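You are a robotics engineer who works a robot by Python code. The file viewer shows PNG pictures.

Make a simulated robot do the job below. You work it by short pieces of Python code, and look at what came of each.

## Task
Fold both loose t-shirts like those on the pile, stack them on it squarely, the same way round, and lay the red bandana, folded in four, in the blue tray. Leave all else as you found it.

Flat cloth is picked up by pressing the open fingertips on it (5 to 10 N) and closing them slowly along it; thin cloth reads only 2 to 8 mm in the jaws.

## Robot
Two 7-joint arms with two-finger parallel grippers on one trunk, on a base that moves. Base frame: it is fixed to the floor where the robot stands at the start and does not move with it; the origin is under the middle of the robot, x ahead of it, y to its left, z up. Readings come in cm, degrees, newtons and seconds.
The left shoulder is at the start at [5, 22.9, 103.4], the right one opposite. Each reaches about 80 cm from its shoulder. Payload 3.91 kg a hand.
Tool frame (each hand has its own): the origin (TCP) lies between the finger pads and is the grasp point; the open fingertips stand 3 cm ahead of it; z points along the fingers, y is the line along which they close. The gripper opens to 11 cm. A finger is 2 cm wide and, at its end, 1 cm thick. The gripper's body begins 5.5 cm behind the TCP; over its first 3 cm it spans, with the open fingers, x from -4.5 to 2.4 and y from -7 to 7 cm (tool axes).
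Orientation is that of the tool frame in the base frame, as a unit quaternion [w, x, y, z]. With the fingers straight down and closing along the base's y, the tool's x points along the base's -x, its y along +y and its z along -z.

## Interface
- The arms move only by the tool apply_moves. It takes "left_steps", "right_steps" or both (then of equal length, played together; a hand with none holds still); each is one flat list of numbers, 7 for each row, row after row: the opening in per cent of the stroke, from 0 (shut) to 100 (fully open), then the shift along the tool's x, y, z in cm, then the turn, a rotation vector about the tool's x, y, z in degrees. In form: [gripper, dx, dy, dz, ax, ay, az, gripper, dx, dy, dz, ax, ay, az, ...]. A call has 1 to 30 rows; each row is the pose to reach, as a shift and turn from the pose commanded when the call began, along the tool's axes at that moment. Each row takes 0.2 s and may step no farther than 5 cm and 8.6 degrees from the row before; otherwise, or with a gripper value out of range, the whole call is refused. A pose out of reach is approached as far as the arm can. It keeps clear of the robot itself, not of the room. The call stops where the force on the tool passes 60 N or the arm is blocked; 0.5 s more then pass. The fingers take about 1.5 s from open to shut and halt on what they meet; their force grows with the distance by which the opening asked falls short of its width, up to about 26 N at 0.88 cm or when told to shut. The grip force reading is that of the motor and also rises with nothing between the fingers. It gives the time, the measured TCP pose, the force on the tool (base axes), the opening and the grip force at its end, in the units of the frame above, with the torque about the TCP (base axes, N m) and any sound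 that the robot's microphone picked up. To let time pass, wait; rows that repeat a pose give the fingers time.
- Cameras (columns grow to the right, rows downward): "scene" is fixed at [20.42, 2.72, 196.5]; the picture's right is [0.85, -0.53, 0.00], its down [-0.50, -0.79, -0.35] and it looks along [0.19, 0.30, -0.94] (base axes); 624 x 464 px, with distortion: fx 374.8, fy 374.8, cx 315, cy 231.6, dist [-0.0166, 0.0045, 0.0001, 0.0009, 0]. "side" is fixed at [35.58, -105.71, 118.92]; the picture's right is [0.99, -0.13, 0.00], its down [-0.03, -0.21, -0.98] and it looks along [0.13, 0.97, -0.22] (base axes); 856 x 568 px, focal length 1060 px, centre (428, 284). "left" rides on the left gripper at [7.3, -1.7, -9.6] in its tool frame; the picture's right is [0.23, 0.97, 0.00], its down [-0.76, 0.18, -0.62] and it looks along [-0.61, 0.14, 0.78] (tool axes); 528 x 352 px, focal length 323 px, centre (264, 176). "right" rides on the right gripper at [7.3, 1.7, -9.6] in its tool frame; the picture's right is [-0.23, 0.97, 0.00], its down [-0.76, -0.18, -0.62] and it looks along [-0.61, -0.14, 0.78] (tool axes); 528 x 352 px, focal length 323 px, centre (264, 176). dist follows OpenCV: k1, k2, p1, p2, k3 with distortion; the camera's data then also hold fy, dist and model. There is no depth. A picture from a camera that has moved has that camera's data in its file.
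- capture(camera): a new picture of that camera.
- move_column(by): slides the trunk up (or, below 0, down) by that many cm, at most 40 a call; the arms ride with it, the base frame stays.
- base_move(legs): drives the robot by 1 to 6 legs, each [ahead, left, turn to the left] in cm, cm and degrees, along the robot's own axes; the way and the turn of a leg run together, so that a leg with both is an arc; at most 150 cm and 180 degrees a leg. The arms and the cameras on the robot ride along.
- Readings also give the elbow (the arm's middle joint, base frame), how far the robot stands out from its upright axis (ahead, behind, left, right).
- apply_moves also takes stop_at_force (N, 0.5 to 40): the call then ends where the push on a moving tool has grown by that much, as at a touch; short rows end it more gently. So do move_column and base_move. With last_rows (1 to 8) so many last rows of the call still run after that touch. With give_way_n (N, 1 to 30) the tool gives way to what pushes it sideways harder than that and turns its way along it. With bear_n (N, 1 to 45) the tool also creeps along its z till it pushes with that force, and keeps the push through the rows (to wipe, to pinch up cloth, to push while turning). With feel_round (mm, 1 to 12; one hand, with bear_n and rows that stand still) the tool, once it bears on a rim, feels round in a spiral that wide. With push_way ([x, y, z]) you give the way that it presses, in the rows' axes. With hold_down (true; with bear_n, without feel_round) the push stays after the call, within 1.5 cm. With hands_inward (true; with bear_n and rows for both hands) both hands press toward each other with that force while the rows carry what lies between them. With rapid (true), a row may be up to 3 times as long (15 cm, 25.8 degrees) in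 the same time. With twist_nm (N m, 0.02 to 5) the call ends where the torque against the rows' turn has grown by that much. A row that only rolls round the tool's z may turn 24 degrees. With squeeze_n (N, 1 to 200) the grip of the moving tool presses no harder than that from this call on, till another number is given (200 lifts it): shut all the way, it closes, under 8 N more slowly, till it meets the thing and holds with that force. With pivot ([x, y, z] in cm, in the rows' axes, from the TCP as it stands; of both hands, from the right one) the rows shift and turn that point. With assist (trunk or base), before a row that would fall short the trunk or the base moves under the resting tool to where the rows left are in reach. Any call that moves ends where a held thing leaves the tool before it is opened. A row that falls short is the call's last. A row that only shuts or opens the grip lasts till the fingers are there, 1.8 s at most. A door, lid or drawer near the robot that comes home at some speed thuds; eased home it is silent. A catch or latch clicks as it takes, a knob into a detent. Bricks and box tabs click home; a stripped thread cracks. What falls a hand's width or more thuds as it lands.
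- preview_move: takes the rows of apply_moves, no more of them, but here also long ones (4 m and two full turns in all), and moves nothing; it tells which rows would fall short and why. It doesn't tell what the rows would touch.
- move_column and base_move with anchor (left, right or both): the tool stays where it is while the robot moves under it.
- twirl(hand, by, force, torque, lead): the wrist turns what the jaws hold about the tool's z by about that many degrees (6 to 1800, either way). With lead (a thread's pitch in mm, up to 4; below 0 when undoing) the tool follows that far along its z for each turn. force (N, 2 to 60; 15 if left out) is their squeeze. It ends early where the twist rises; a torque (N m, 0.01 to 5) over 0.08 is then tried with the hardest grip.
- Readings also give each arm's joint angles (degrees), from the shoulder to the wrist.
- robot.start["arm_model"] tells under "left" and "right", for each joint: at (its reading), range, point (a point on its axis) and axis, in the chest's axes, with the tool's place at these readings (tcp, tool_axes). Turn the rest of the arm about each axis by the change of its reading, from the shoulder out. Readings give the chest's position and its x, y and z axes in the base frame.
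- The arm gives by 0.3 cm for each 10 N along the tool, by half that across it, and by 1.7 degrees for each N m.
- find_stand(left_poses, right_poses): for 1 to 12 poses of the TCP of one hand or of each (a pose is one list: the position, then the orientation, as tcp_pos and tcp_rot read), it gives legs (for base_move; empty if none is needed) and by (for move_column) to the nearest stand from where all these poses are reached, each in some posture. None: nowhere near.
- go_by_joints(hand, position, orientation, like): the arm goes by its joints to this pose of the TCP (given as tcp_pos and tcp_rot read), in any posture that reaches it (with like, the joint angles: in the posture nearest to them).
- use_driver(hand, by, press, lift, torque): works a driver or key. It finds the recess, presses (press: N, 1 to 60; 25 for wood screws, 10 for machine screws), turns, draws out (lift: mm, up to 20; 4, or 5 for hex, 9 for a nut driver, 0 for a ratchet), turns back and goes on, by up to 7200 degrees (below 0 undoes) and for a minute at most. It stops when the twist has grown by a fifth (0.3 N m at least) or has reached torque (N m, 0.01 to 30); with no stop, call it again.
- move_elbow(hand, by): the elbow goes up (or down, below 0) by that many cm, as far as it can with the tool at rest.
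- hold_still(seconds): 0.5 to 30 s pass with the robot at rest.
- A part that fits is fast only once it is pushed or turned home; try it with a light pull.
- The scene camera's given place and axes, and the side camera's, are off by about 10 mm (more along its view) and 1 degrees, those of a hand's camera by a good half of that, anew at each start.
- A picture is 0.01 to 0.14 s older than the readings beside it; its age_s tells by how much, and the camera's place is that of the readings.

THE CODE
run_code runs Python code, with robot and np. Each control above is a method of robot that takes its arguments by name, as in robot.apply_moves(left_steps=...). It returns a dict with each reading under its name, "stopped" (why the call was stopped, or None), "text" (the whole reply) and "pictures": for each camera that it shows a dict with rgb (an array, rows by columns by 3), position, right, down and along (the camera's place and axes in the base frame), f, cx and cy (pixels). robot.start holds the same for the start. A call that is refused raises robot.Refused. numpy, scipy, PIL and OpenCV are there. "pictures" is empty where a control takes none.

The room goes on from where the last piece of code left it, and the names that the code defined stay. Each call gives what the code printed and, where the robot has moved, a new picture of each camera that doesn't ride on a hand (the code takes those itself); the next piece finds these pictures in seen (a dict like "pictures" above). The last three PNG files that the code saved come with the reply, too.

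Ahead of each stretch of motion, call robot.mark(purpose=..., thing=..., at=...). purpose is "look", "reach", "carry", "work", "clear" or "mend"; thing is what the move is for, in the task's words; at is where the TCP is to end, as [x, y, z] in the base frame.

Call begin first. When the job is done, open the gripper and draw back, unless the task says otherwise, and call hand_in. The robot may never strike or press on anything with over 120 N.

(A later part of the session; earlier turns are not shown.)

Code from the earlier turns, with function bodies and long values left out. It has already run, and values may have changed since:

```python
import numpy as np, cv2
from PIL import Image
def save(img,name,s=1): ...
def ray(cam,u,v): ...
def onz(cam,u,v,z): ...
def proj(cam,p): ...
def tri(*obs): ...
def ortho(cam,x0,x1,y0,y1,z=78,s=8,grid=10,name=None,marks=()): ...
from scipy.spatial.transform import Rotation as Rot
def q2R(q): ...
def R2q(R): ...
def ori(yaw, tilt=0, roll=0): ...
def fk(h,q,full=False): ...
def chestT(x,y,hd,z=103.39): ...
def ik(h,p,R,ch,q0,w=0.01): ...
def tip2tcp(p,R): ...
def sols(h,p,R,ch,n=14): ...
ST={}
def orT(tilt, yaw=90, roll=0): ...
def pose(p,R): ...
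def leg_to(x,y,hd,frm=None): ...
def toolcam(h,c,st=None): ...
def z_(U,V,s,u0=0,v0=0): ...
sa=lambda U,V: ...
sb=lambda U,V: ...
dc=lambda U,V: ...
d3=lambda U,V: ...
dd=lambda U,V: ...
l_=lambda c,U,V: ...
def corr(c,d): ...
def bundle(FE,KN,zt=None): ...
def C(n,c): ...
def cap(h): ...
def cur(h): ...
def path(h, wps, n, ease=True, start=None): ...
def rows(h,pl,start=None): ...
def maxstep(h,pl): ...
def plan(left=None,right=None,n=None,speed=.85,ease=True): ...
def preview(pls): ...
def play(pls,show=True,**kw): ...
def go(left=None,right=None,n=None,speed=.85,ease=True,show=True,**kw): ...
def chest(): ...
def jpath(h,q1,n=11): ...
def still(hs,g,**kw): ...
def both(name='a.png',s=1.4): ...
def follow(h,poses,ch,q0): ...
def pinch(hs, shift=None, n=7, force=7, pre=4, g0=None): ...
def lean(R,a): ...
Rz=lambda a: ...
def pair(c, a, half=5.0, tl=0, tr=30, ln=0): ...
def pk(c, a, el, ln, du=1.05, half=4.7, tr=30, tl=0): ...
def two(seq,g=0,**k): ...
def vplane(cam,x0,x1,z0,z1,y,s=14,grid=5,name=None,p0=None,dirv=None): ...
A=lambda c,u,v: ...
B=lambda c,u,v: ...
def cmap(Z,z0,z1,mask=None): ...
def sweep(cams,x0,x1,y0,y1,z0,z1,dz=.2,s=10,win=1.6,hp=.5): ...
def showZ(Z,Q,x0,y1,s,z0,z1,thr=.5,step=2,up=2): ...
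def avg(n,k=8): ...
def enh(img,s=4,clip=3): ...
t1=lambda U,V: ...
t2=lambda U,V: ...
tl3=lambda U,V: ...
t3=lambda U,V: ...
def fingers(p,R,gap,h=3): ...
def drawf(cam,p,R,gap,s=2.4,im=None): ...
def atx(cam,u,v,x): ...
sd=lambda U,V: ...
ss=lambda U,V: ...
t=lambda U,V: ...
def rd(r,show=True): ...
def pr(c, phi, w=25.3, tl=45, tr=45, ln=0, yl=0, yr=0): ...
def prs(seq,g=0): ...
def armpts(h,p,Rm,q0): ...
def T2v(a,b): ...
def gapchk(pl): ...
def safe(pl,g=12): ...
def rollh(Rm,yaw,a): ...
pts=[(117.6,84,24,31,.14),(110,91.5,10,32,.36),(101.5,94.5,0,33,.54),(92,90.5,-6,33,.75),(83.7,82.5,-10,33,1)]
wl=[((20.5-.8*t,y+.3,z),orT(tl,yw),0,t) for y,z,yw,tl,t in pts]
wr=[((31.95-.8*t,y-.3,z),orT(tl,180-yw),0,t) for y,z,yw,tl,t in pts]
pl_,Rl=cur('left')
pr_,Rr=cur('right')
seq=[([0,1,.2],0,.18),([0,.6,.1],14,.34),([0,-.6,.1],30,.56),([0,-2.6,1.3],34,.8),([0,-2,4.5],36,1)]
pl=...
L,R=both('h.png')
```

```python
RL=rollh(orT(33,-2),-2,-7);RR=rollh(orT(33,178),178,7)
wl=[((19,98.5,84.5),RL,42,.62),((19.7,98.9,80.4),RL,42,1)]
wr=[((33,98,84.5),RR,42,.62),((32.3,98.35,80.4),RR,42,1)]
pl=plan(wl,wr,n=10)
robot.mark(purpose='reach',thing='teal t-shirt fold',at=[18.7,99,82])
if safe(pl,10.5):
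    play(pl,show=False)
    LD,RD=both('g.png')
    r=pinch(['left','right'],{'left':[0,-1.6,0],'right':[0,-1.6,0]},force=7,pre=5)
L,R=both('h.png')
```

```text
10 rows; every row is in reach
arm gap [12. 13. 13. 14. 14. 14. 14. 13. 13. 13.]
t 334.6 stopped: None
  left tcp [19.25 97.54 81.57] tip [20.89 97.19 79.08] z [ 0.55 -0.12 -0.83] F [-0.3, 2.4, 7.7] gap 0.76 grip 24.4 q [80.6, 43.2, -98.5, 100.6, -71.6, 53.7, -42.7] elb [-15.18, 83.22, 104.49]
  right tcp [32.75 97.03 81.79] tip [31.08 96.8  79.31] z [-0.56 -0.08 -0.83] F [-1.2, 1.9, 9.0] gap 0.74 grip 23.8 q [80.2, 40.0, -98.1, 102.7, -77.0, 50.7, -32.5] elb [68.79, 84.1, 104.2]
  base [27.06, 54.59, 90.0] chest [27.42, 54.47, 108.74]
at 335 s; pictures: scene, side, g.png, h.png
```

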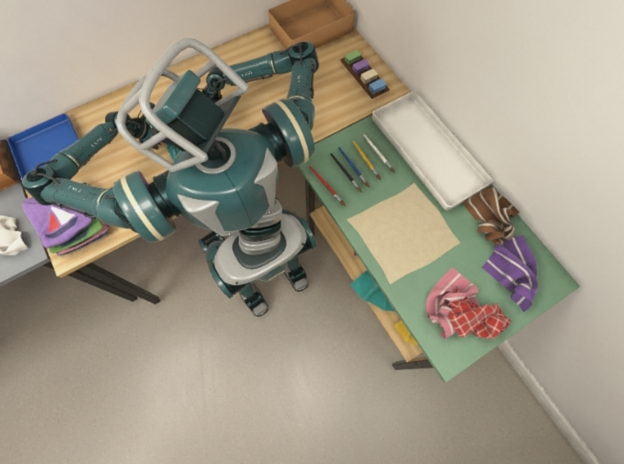

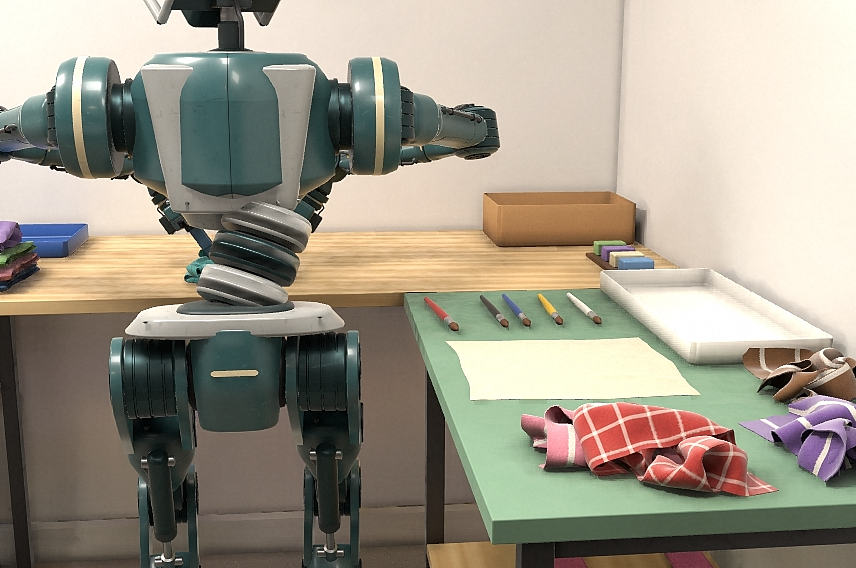

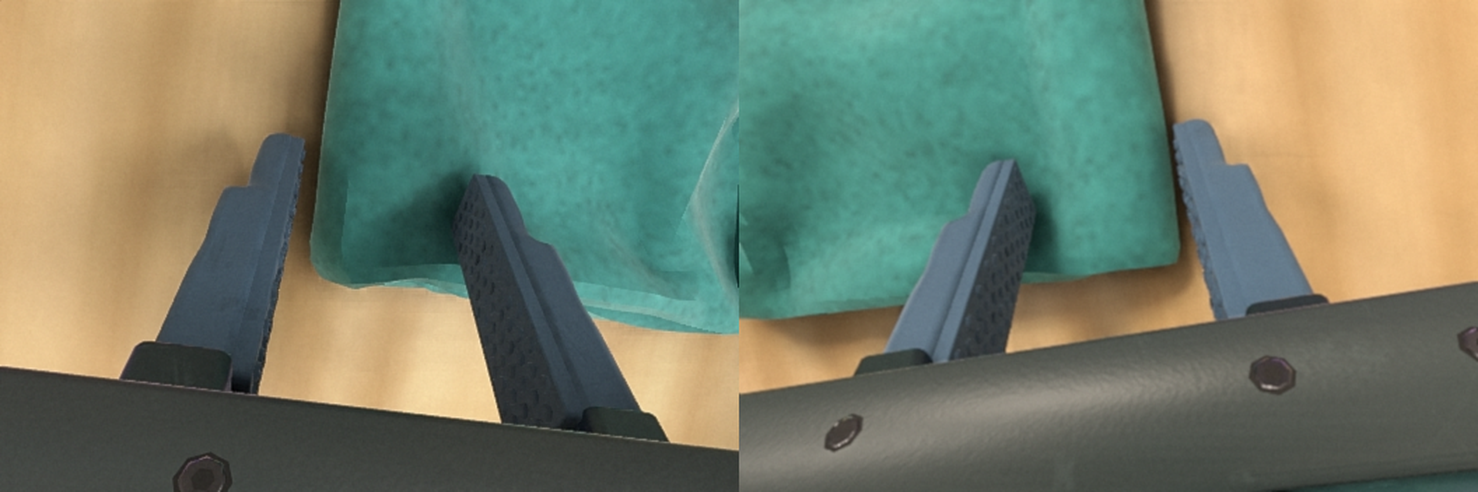

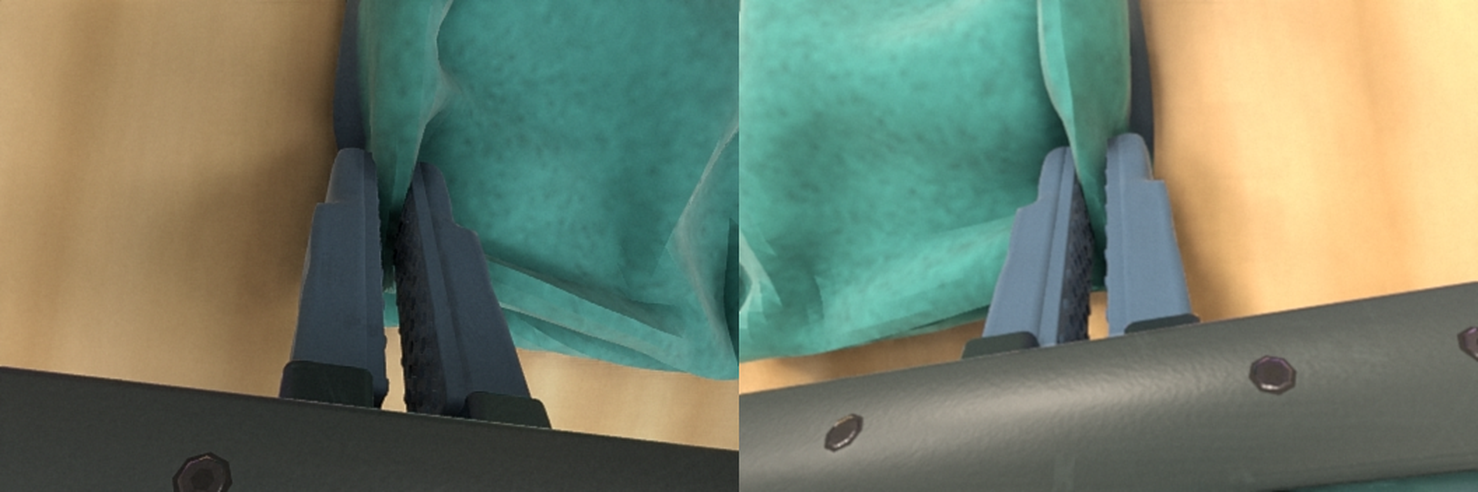

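```python
def pk2(x,y,z,ln=0,g=0,t=None,half=5.1,tl=33,a=0):
    Rx=Rot.from_euler('x',ln,degrees=True).as_matrix()   # ln>0: fingers point to +y
    v=Rz(a)@np.array([half,0,0]);c=np.array([x,y,z],float)
    l=(c-v,Rz(a)@Rx@orT(tl,0),g);r_=(c+v,Rz(a)@Rx@orT(tl,180),g)
    return (l+(t,),r_+(t,)) if t is not None else (l,r_)
def pks(seq,**k):
    o=[pk2(*s,**k) for s in seq];return [a for a,b in o],[b for a,b in o]
wl,wr=pks([(26,96.8,85,-6,0,.2),(24.5,99,98,-3,0,.56),(13.2,108,109.5,0,0,1)])
pl=plan(wl,wr,n=17)
robot.mark(purpose='carry',thing='teal t-shirt',at=[-28.6,100.5,112])
if safe(pl,10):
    play(pl)
    r=rd(robot.base_move(legs=[leg_to(-8,47,90)]))
L,R=both('h.png')
S=avg('scene',3)
Image.fromarray(np.hstack([ortho(L,-38,-6,70,106,z=86.5,s=20,grid=2),ortho(R,-38,-6,70,106,z=86.5,s=20,grid=2)])).save('a.png')
```

```text
17 rows; every row is in reach
arm gap [10. 10. 10. 10. 10. 10. 10. 10. 10. 10. 10. 10. 10. 10. 10. 10. 10.]
t 338.6 stopped: None
  left tcp [  6.6  108.01 111.69] tip [  8.22 107.97 109.16] z [ 0.54 -0.01 -0.84] F [0.2, 0.3, -0.2] gap 0.71 grip 23.1 q [107.8, 42.2, -83.7, 67.9, -55.2, 95.1, -55.8] elb [-14.8, 82.71, 116.4]
  right tcp [ 19.74 107.98 111.4 ] tip [ 18.12 107.95 108.87] z [-0.54 -0.01 -0.84] F [-0.5, -0.6, -0.6] gap 0.69 grip 22.6 q [107.2, 5.3, -82.1, 54.9, -60.8, 81.4, -36.4] elb [51.28, 89.12, 118.19]
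  base [27.06, 54.58, 90.0] chest [27.44, 54.55, 108.72]
t 342.5 stopped: None
  left tcp [-27.8  100.62 111.65] tip [-26.17 100.6  109.13] z [ 0.54 -0.01 -0.84] F [0.2, 0.3, -0.2] gap 0.71 grip 23.6 q [107.7, 42.6, -83.6, 68.3, -55.2, 94.7, -55.9] elb [-49.4, 75.19, 116.31]
  right tcp [-14.65 100.56 111.38] tip [-16.27 100.53 108.85] z [-0.54 -0.01 -0.84] F [-0.6, -0.5, -0.8] gap 0.69 grip 22.3 q [107.2, 5.3, -82.2, 55.0, -60.8, 81.3, -36.3] elb [16.9, 81.61, 118.19]
  base [-7.31, 46.83, 89.6] chest [-7.06, 47.1, 108.73]
at 343 s; pictures: scene, side, h.png, a.png
```

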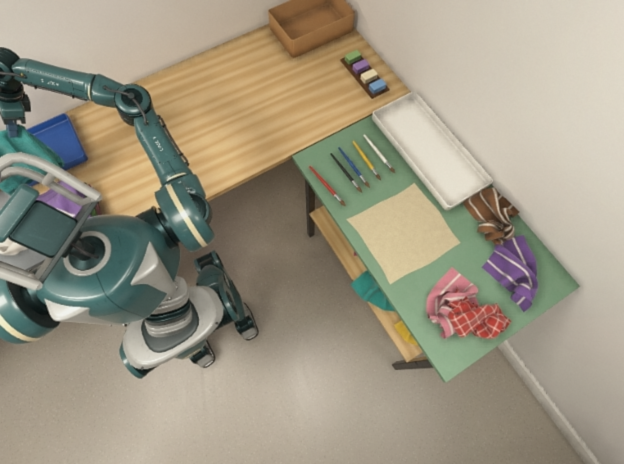

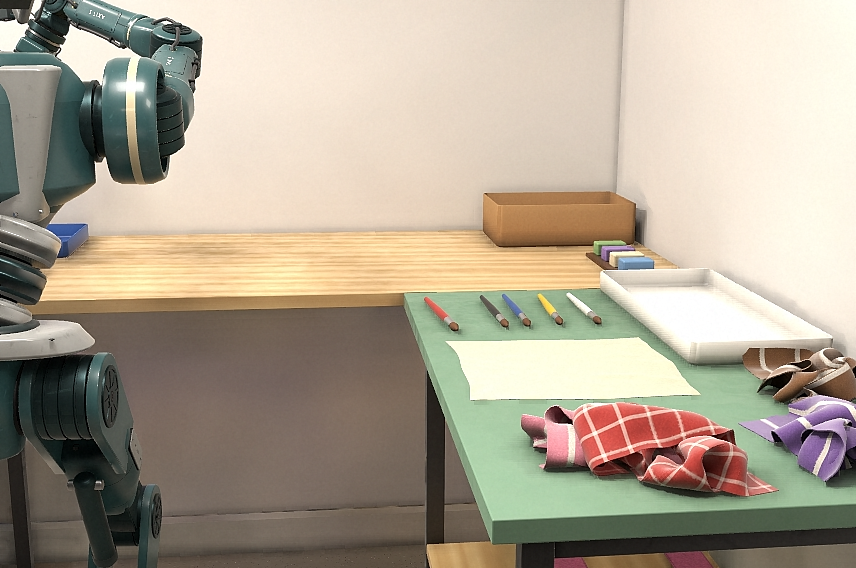

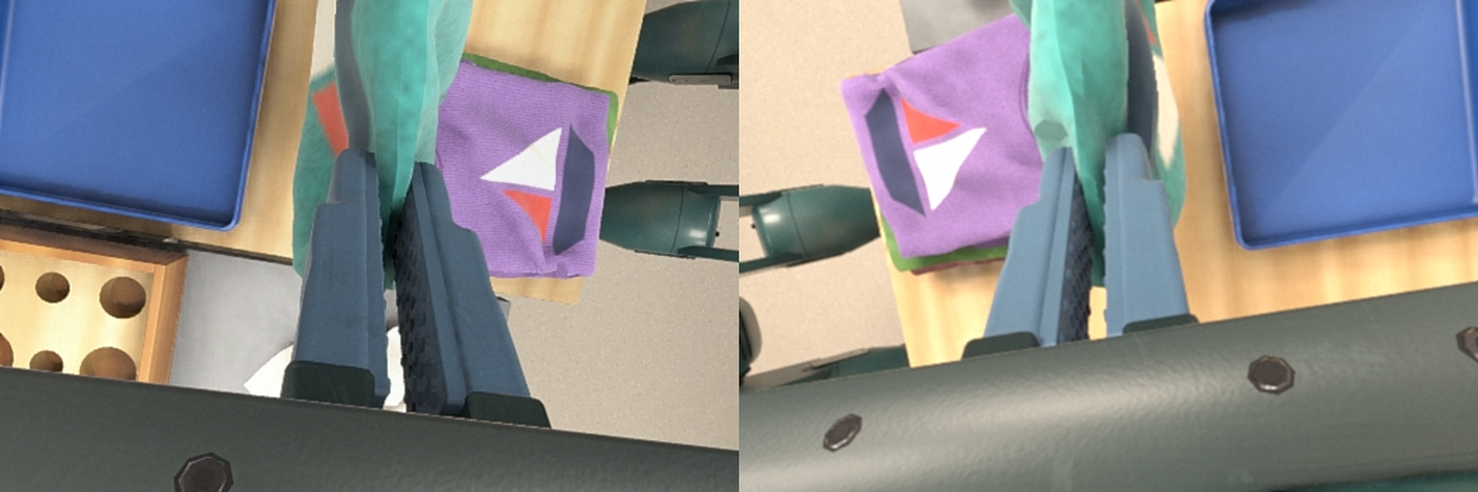

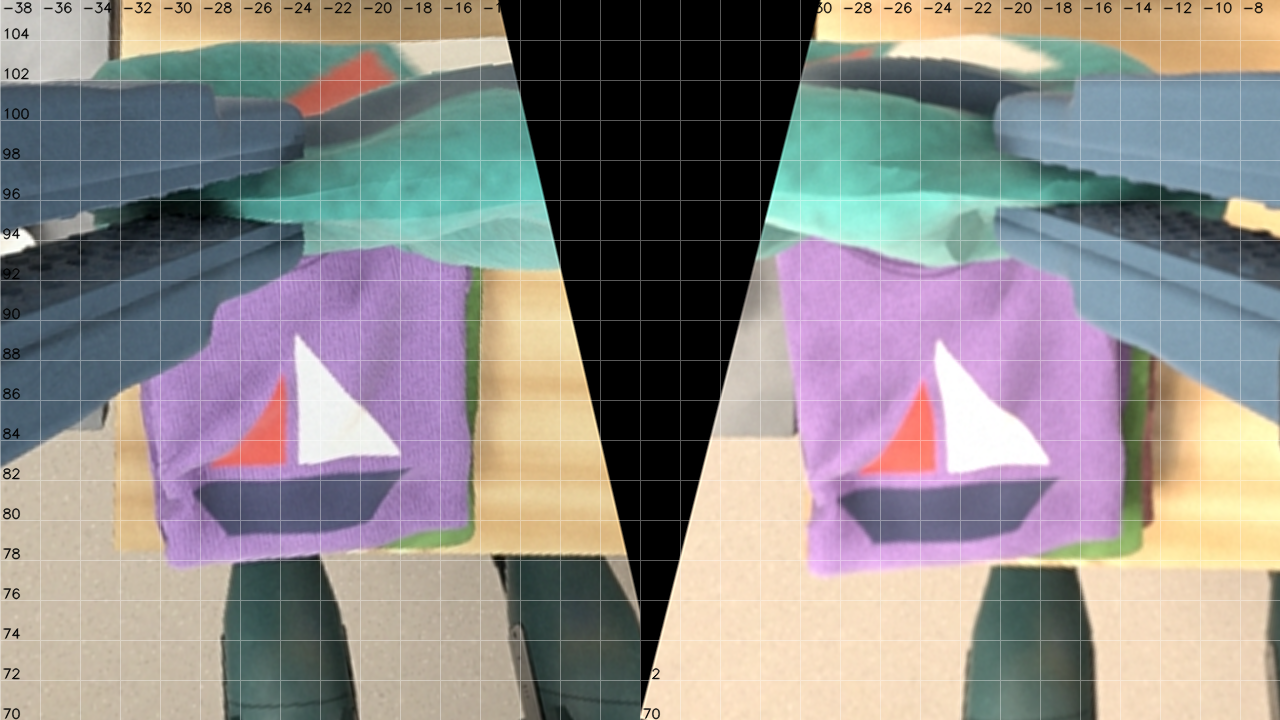

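```python
wl,wr=pks([(-21.4,100,105.5,2,0,.15),(-21.5,92,98.2,12,0,.52),(-21.5,85.5,92.3,20,0,.8),(-21.5,81.4,88.3,24,0,1)],half=5.05)
pl=plan(wl,wr,n=18)
robot.mark(purpose='carry',thing='teal t-shirt',at=[-28.2,80.4,90.6])
if safe(pl,9.8): play(pl)
L,R=both('h.png')
Image.fromarray(np.hstack([ortho(L,-38,-6,70,106,z=87.5,s=20,grid=2),ortho(R,-38,-6,70,106,z=87.5,s=20,grid=2)])).save('a.png')
```

```text
18 rows; every row is in reach
arm gap [10. 10. 10. 10. 10. 10. 10. 10. 10. 10. 10. 10. 10. 10. 10. 10. 10. 10.]
t 347.3 stopped: None
  left tcp [-28.26  80.33  90.59] tip [-26.62  81.35  88.29] z [ 0.55  0.34 -0.77] F [0.5, 0.7, 0.6] gap 0.71 grip 23.8 q [82.3, 90.5, -91.8, 142.0, -92.1, 44.3, -47.3] elb [-61.01, 54.0, 108.39]
  right tcp [-14.85  80.3   90.59] tip [-16.49  81.32  88.29] z [-0.55  0.34 -0.77] F [-0.7, -0.1, 0.0] gap 0.69 grip 22.3 q [97.3, 17.9, -103.9, 128.7, -129.7, 55.6, 29.0] elb [23.72, 81.92, 112.11]
  base [-7.33, 46.83, 89.6] chest [-7.11, 47.07, 108.75]
at 349 s; pictures: scene, side, h.png, a.png
```

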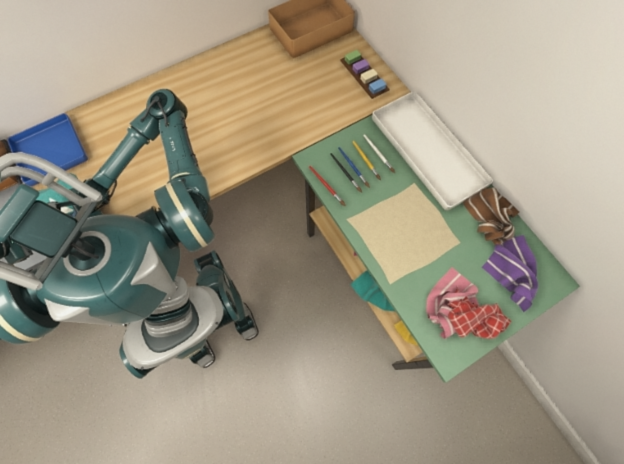

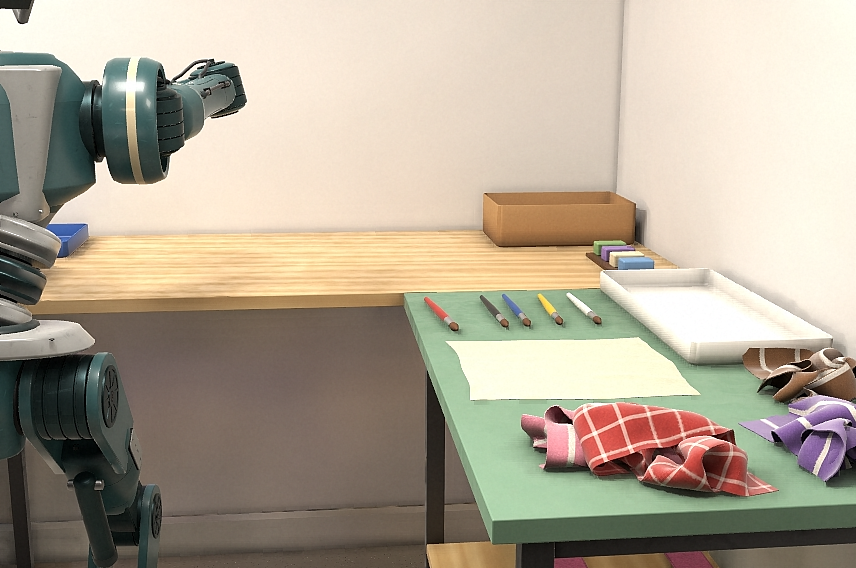

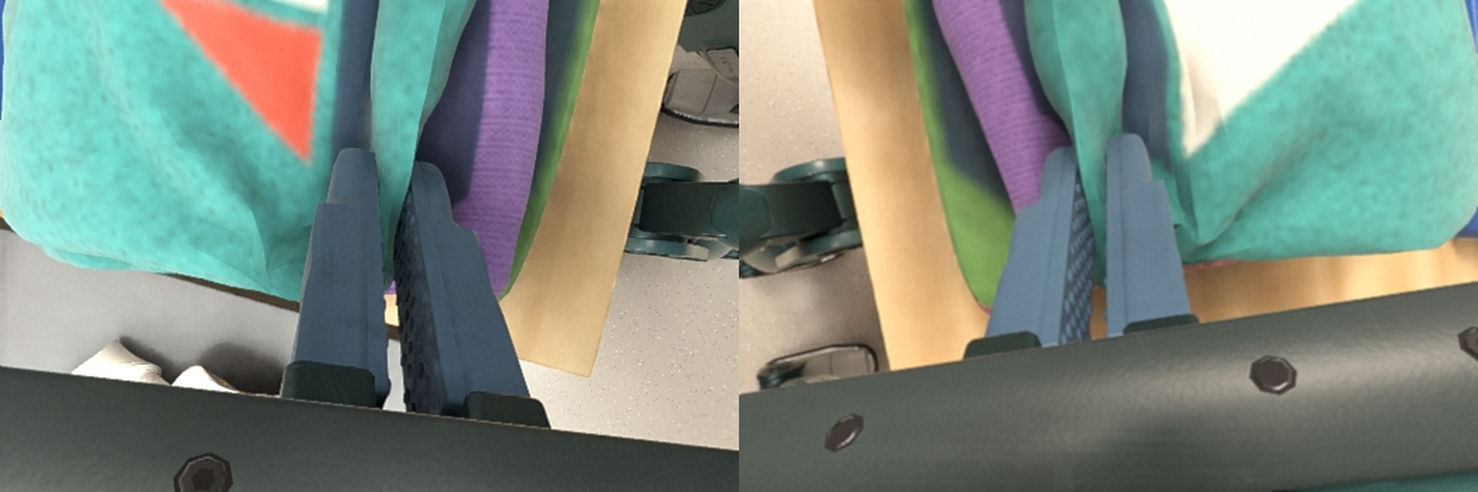

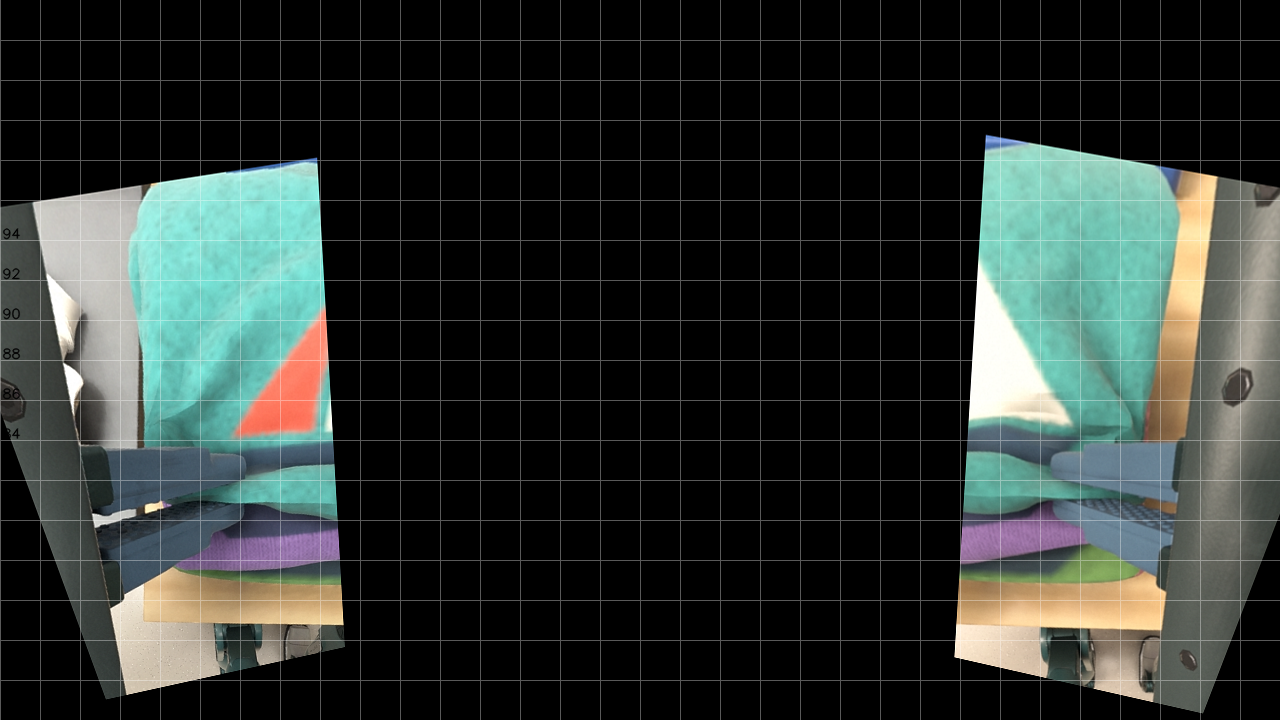

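```python
wl,wr=pks([(-21.5,80.9,88.3,22,3,.12),(-21.5,80.1,88.4,19,18,.3),(-21.5,79.2,88.6,15,33,.5),(-21.5,77.6,90.3,9,36,.74),(-21.5,78.5,94,6,38,1)],half=5.05)
pl=plan(wl,wr,n=11,ease=False)
robot.mark(purpose='clear',thing='teal t-shirt',at=[-30,87,108])
if safe(pl,9.8):
    play(pl,show=False)
    pl=plan([((-29,87,104),orT(42,0),40)],[((-13,87,104),orT(42,180),40)],n=8)
    if safe(pl,9.8): play(pl)
L,R=both('h.png')
Image.fromarray(np.hstack([ortho(L,-38,-6,70,106,z=88.5,s=20,grid=2),ortho(R,-38,-6,70,106,z=88.5,s=20,grid=2)])).save('a.png')
```

```text
11 rows; every row is in reach
arm gap [10. 10. 10. 10. 10. 10. 10. 10. 10. 10. 10.]
8 rows; every row is in reach
arm gap [10. 11. 12. 13. 14. 15. 16. 16.]
t 354.5 stopped: None
  left tcp [-30.96  87.06 106.2 ] tip [-28.95  87.05 103.97] z [ 0.67 -0.   -0.74] F [0.2, 0.2, -0.2] gap 4.32 grip 0.1 q [100.6, 73.1, -80.9, 107.6, -47.8, 81.1, -51.2] elb [-59.0, 63.0, 111.09]
  right tcp [-10.93  87.06 106.21] tip [-12.95  87.06 104.  ] z [-0.67  0.   -0.74] F [-0.9, -0.8, -0.3] gap 4.32 grip 0.0 q [101.1, 31.0, -81.6, 107.1, -67.0, 59.1, -14.0] elb [30.21, 78.9, 114.3]
  base [-7.33, 46.83, 89.6] chest [-7.1, 47.07, 108.76]
at 355 s; pictures: scene, side, h.png, a.png
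```

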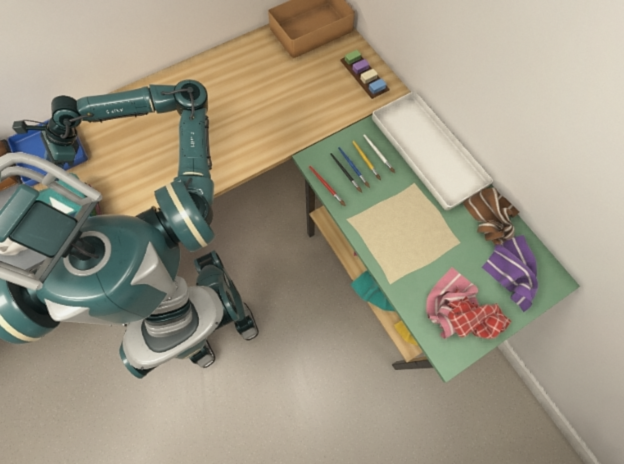

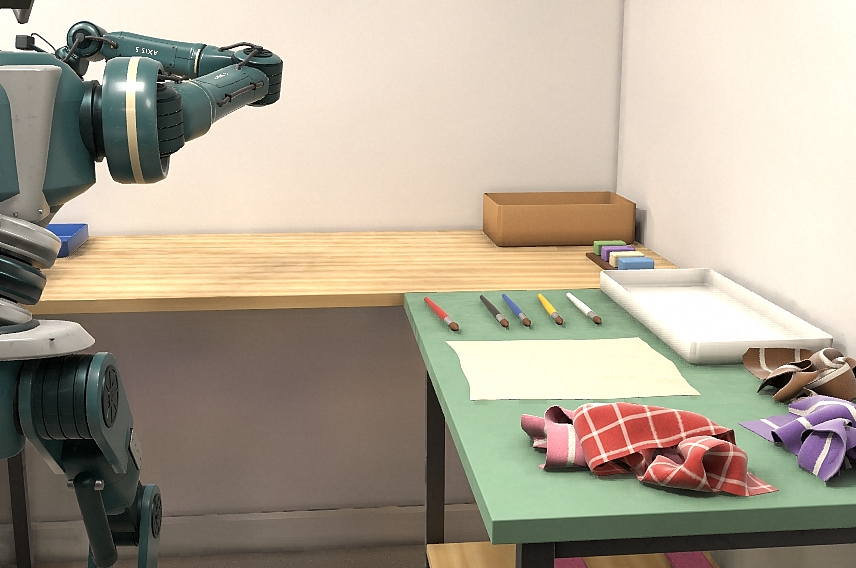

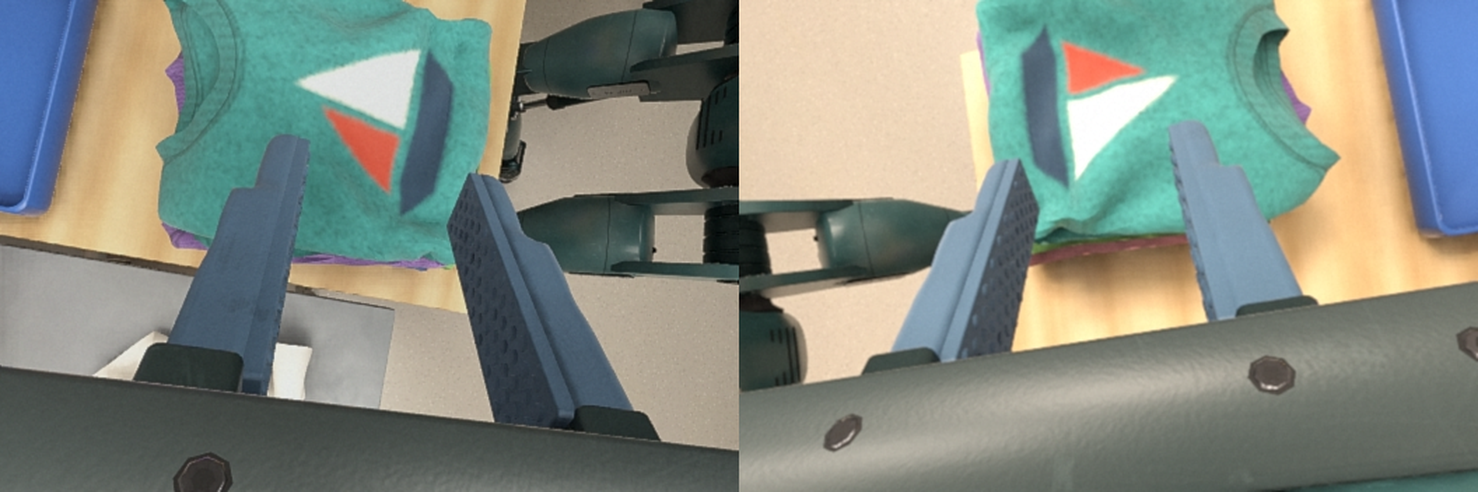

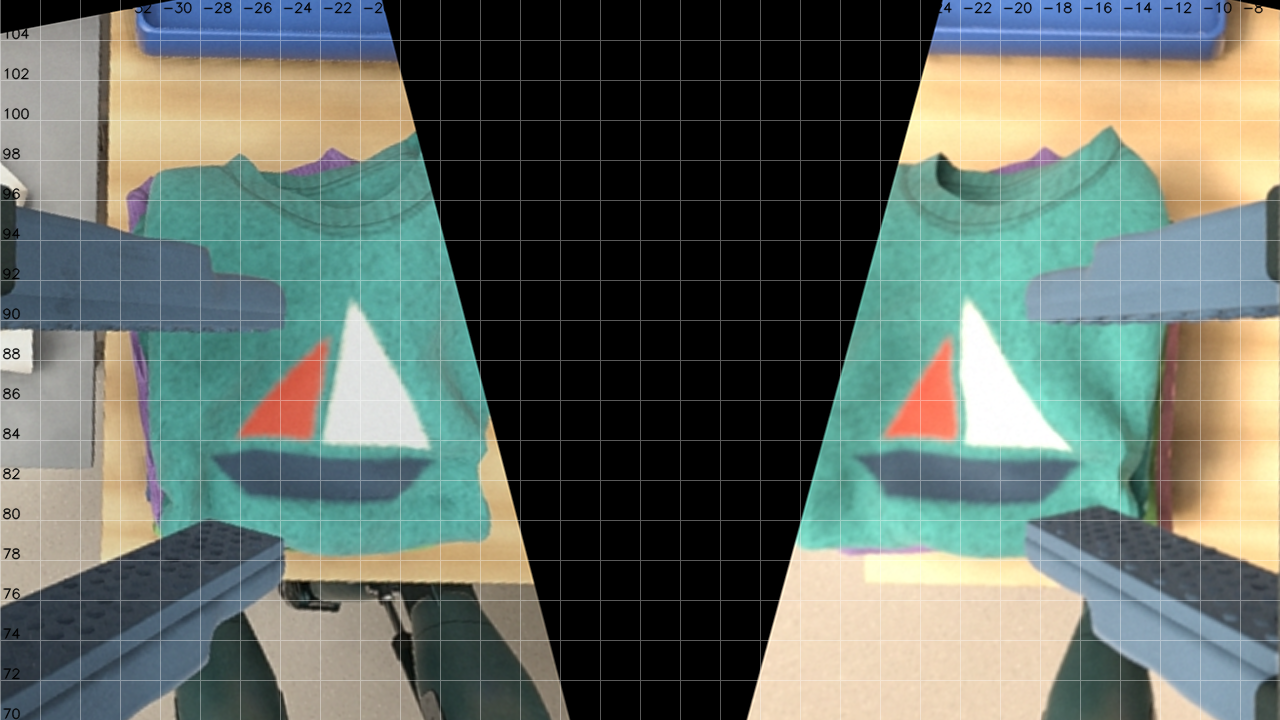

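```python
SA=avg('scene',8);DA=avg('side',6)
save(DA['rgb'][385:510,505:795],'a.png',5)
Image.fromarray(np.hstack([ortho(SA,54,90,-26,12,z=80,s=20,grid=5),ortho(SA,54,90,-26,12,z=80,s=20,grid=0)])).save('b.png')
print('corner',tri((DA,778,490),(SA,*proj(SA,np.array([[80.5,-17,78]]))[0])),onz(DA,778,490,78))
ortho(SA,50,95,5,45,z=78,s=14,grid=5,name='c.png')
```

```text
corner (array([ 80.99, -17.14,  77.88]), [0.4, 0.4]) [ 81.4113526  -17.07693071  78.        ]
at 355 s; pictures: a.png, b.png, c.png
```

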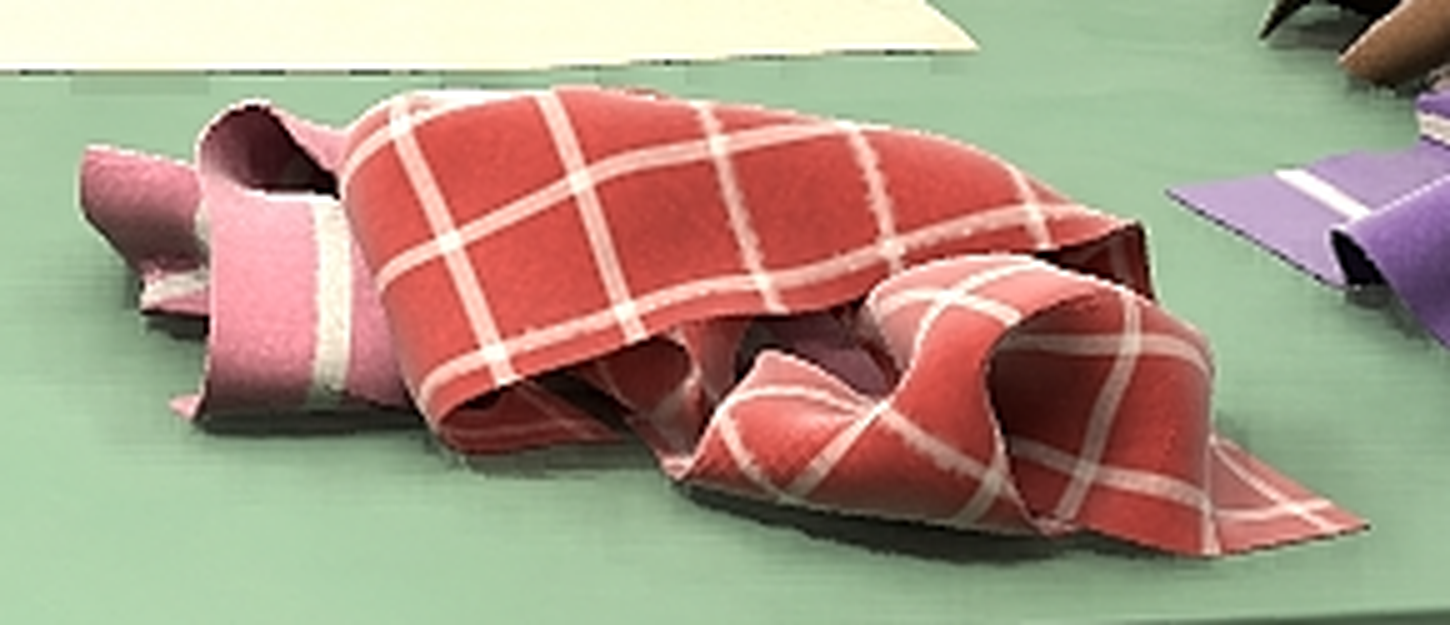

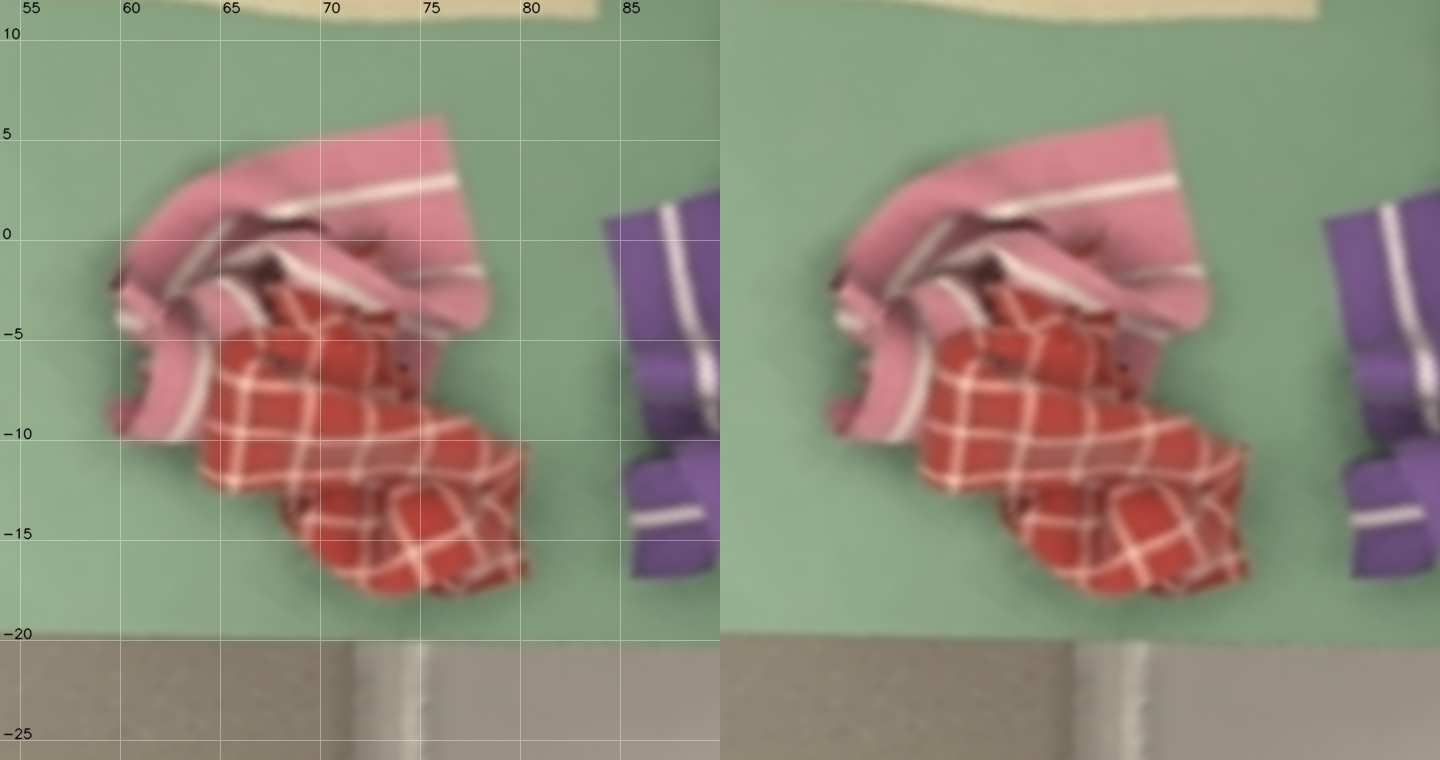

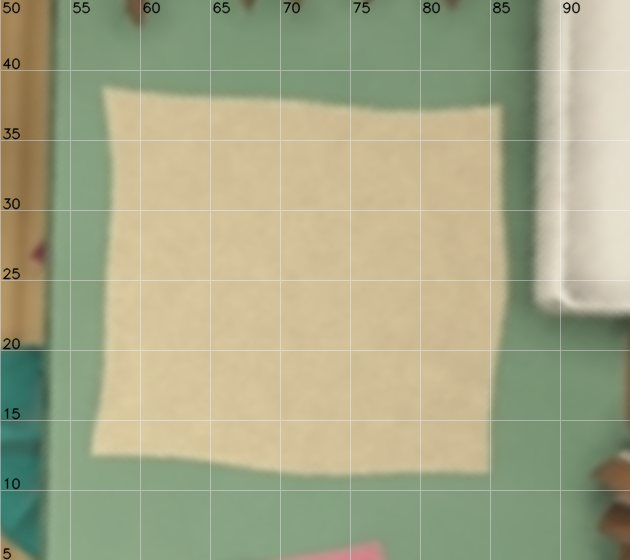

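```python
robot.mark(purpose='reach',thing='red bandana',at=[79,-17.5,91])
r=rd(robot.base_move(legs=[leg_to(24,-6,0)]))
ch=chest()
wr=[((79.5,-16,88),orT(22,85),38)]
wl=[((68,4,95),orT(35,-70),40)]
follow('right',[(w[0],w[1]) for w in wr]+[((80,-16.5,78.5),orT(10,75))],ch,ST['right_joint angles'])
follow('left',[(w[0],w[1]) for w in wl],ch,ST['left_joint angles'])
pl=plan(wl,wr,n=12)
if safe(pl,13): play(pl)
L,R=both('h.png')
Image.fromarray(np.hstack([ortho(L,56,88,-22,10,z=80,s=22,grid=2),ortho(R,70,90,-24,-4,z=78.2,s=35.2,grid=1)])).save('a.png')
```

```text
!! NOTE: cut short leg 1
t 360.8 stopped: None
  left tcp [ 64.21  20.09 106.19] tip [ 64.25  18.08 103.96] z [ 0.01 -0.67 -0.74] F [0.4, -0.1, 0.0] gap 4.32 grip 0.1 q [100.6, 73.1, -80.9, 107.6, -47.8, 81.0, -51.1] elb [39.41, 47.49, 111.08]
  right tcp [6.471e+01 3.000e-02 1.062e+02] tip [ 64.67   2.05 103.98] z [-0.01  0.67 -0.74] F [-0.2, 0.6, -0.3] gap 4.32 grip 0.1 q [101.1, 31.0, -81.7, 107.1, -67.1, 59.0, -13.9] elb [57.61, -41.32, 114.4]
  base [24.68, -4.97, 1.2] chest [24.83, -4.8, 108.76]
   right [ 80. -16.  88.] [ 92.  37. -94.  82. -74.  71. -42.] err 0.00 elbow [ 56. -44. 110.] wrist [ 79. -24. 108.]
   right [ 80. -16.  78.] [  88.   30. -102.   78.  -85.   68.  -28.] err 0.00 elbow [ 58. -41. 107.] wrist [ 79. -20. 100.]
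   left [68  4 95] [ 96.  53. -89. 118. -80.  59.  -6.] err 0.00 elbow [ 49.  42. 111.] wrist [ 64.  16. 113.]
12 rows; every row is in reach
arm gap [16. 16. 17. 18. 18. 19. 20. 21. 22. 22. 23. 23.]
t 364.3 stopped: None
  left tcp [67.4   5.57 97.44] tip [67.98  3.95 94.98] z [ 0.19 -0.54 -0.82] F [0.0, 0.0, 0.0] gap 4.32 grip 0.1 q [98.9, 52.7, -92.1, 118.4, -79.1, 57.0, -6.6] elb [48.99, 42.0, 111.79]
  right tcp [ 79.34 -17.1   90.86] tip [ 79.44 -15.98  88.08] z [ 0.03  0.37 -0.93] F [-0.5, 0.6, -0.4] gap 4.32 grip 0.0 q [90.9, 37.6, -91.8, 82.5, -74.9, 71.9, -41.1] elb [56.38, -44.39, 109.02]
  base [24.68, -4.99, 1.2] chest [24.83, -4.84, 108.7]
at 364 s; pictures: scene, side, h.png, a.png
```

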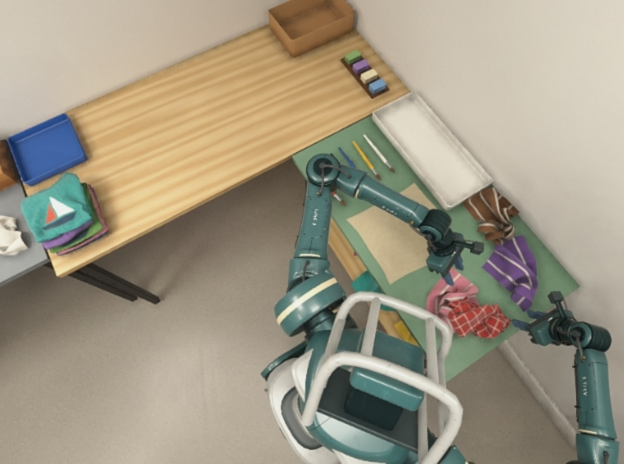

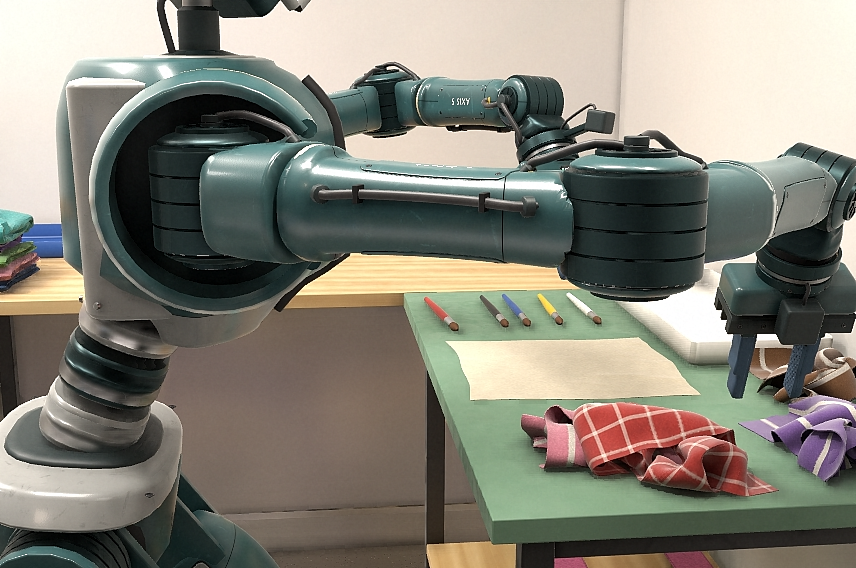

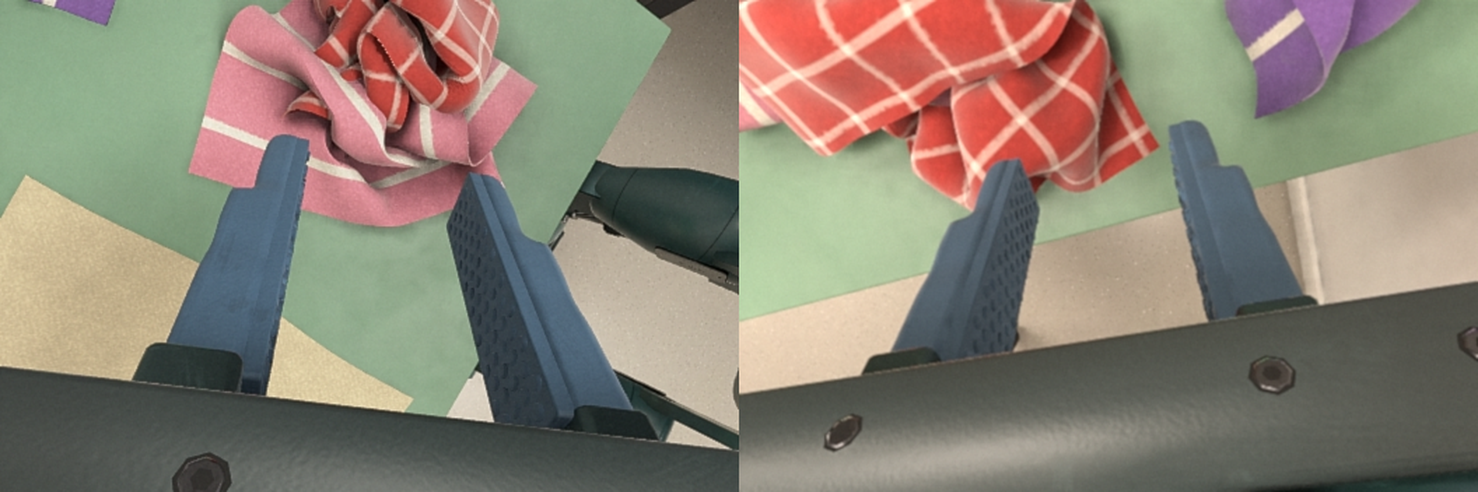

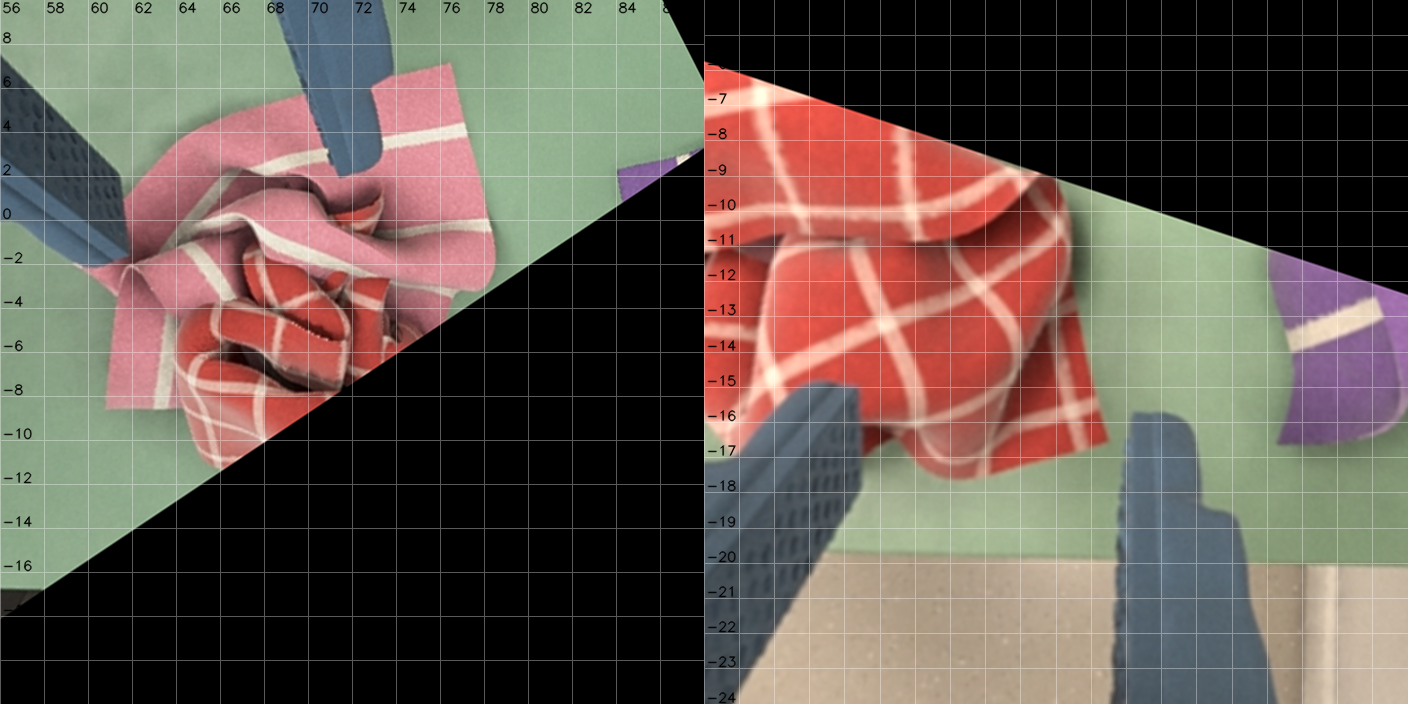

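```python
D=avg('side',2)
print('corner',tri((D,778,490.3),(R,(1159-739)/1.4,146/1.4)))
Rg=rollh(orT(15,61),61,2);bd=np.array([np.cos(np.radians(151)),np.sin(np.radians(151)),0])
c0=np.array([81.5,-16.6,79.3])+.85*bd+[-.05,-.1,0]
print('outer finger lower by',-(Rg[:,1]*np.sign(Rg[:,1]@-bd))[2]*3.5)
wr=[(c0+[.5,-.5,4],Rg,33,.6),(c0,Rg,32,1)]
wl=[((71.5,4.2,84),orT(25,-80),50,.6),((71.5,3.6,79.9),orT(25,-80),50,1)]
pl=plan(wl,wr,n=10)
robot.mark(purpose='reach',thing='red bandana',at=list(map(float,c0-3*Rg[:,2])))
if safe(pl,13): play(pl)
L,R=both('h.png')
```

```text
corner (array([ 81.57, -16.61,  77.76]), [0.08, 0.08])
outer finger lower by 0.12214823845875329
10 rows; every row is in reach
arm gap [23. 23. 22. 21. 21. 20. 20. 20. 19. 19.]
t 366.8 stopped: None
  left tcp [71.34  4.84 82.59] tip [71.57  3.6  79.87] z [ 0.08 -0.41 -0.91] F [0.2, 0.0, 0.3] gap 5.52 grip 0.0 q [85.8, 40.2, -100.9, 101.1, -86.2, 54.0, -23.3] elb [53.8, 37.19, 106.61]
  right tcp [ 80.45 -17.    82.17] tip [ 80.73 -16.27  79.27] z [ 0.09  0.24 -0.97] F [-0.5, 0.6, -0.4] gap 3.73 grip 0.2 q [87.2, 32.7, -100.9, 79.6, -84.2, 63.2, -14.5] elb [57.71, -42.1, 107.1]
  base [24.68, -4.99, 1.2] chest [24.84, -4.83, 108.84]
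at 367 s; pictures: scene, side, h.png
```

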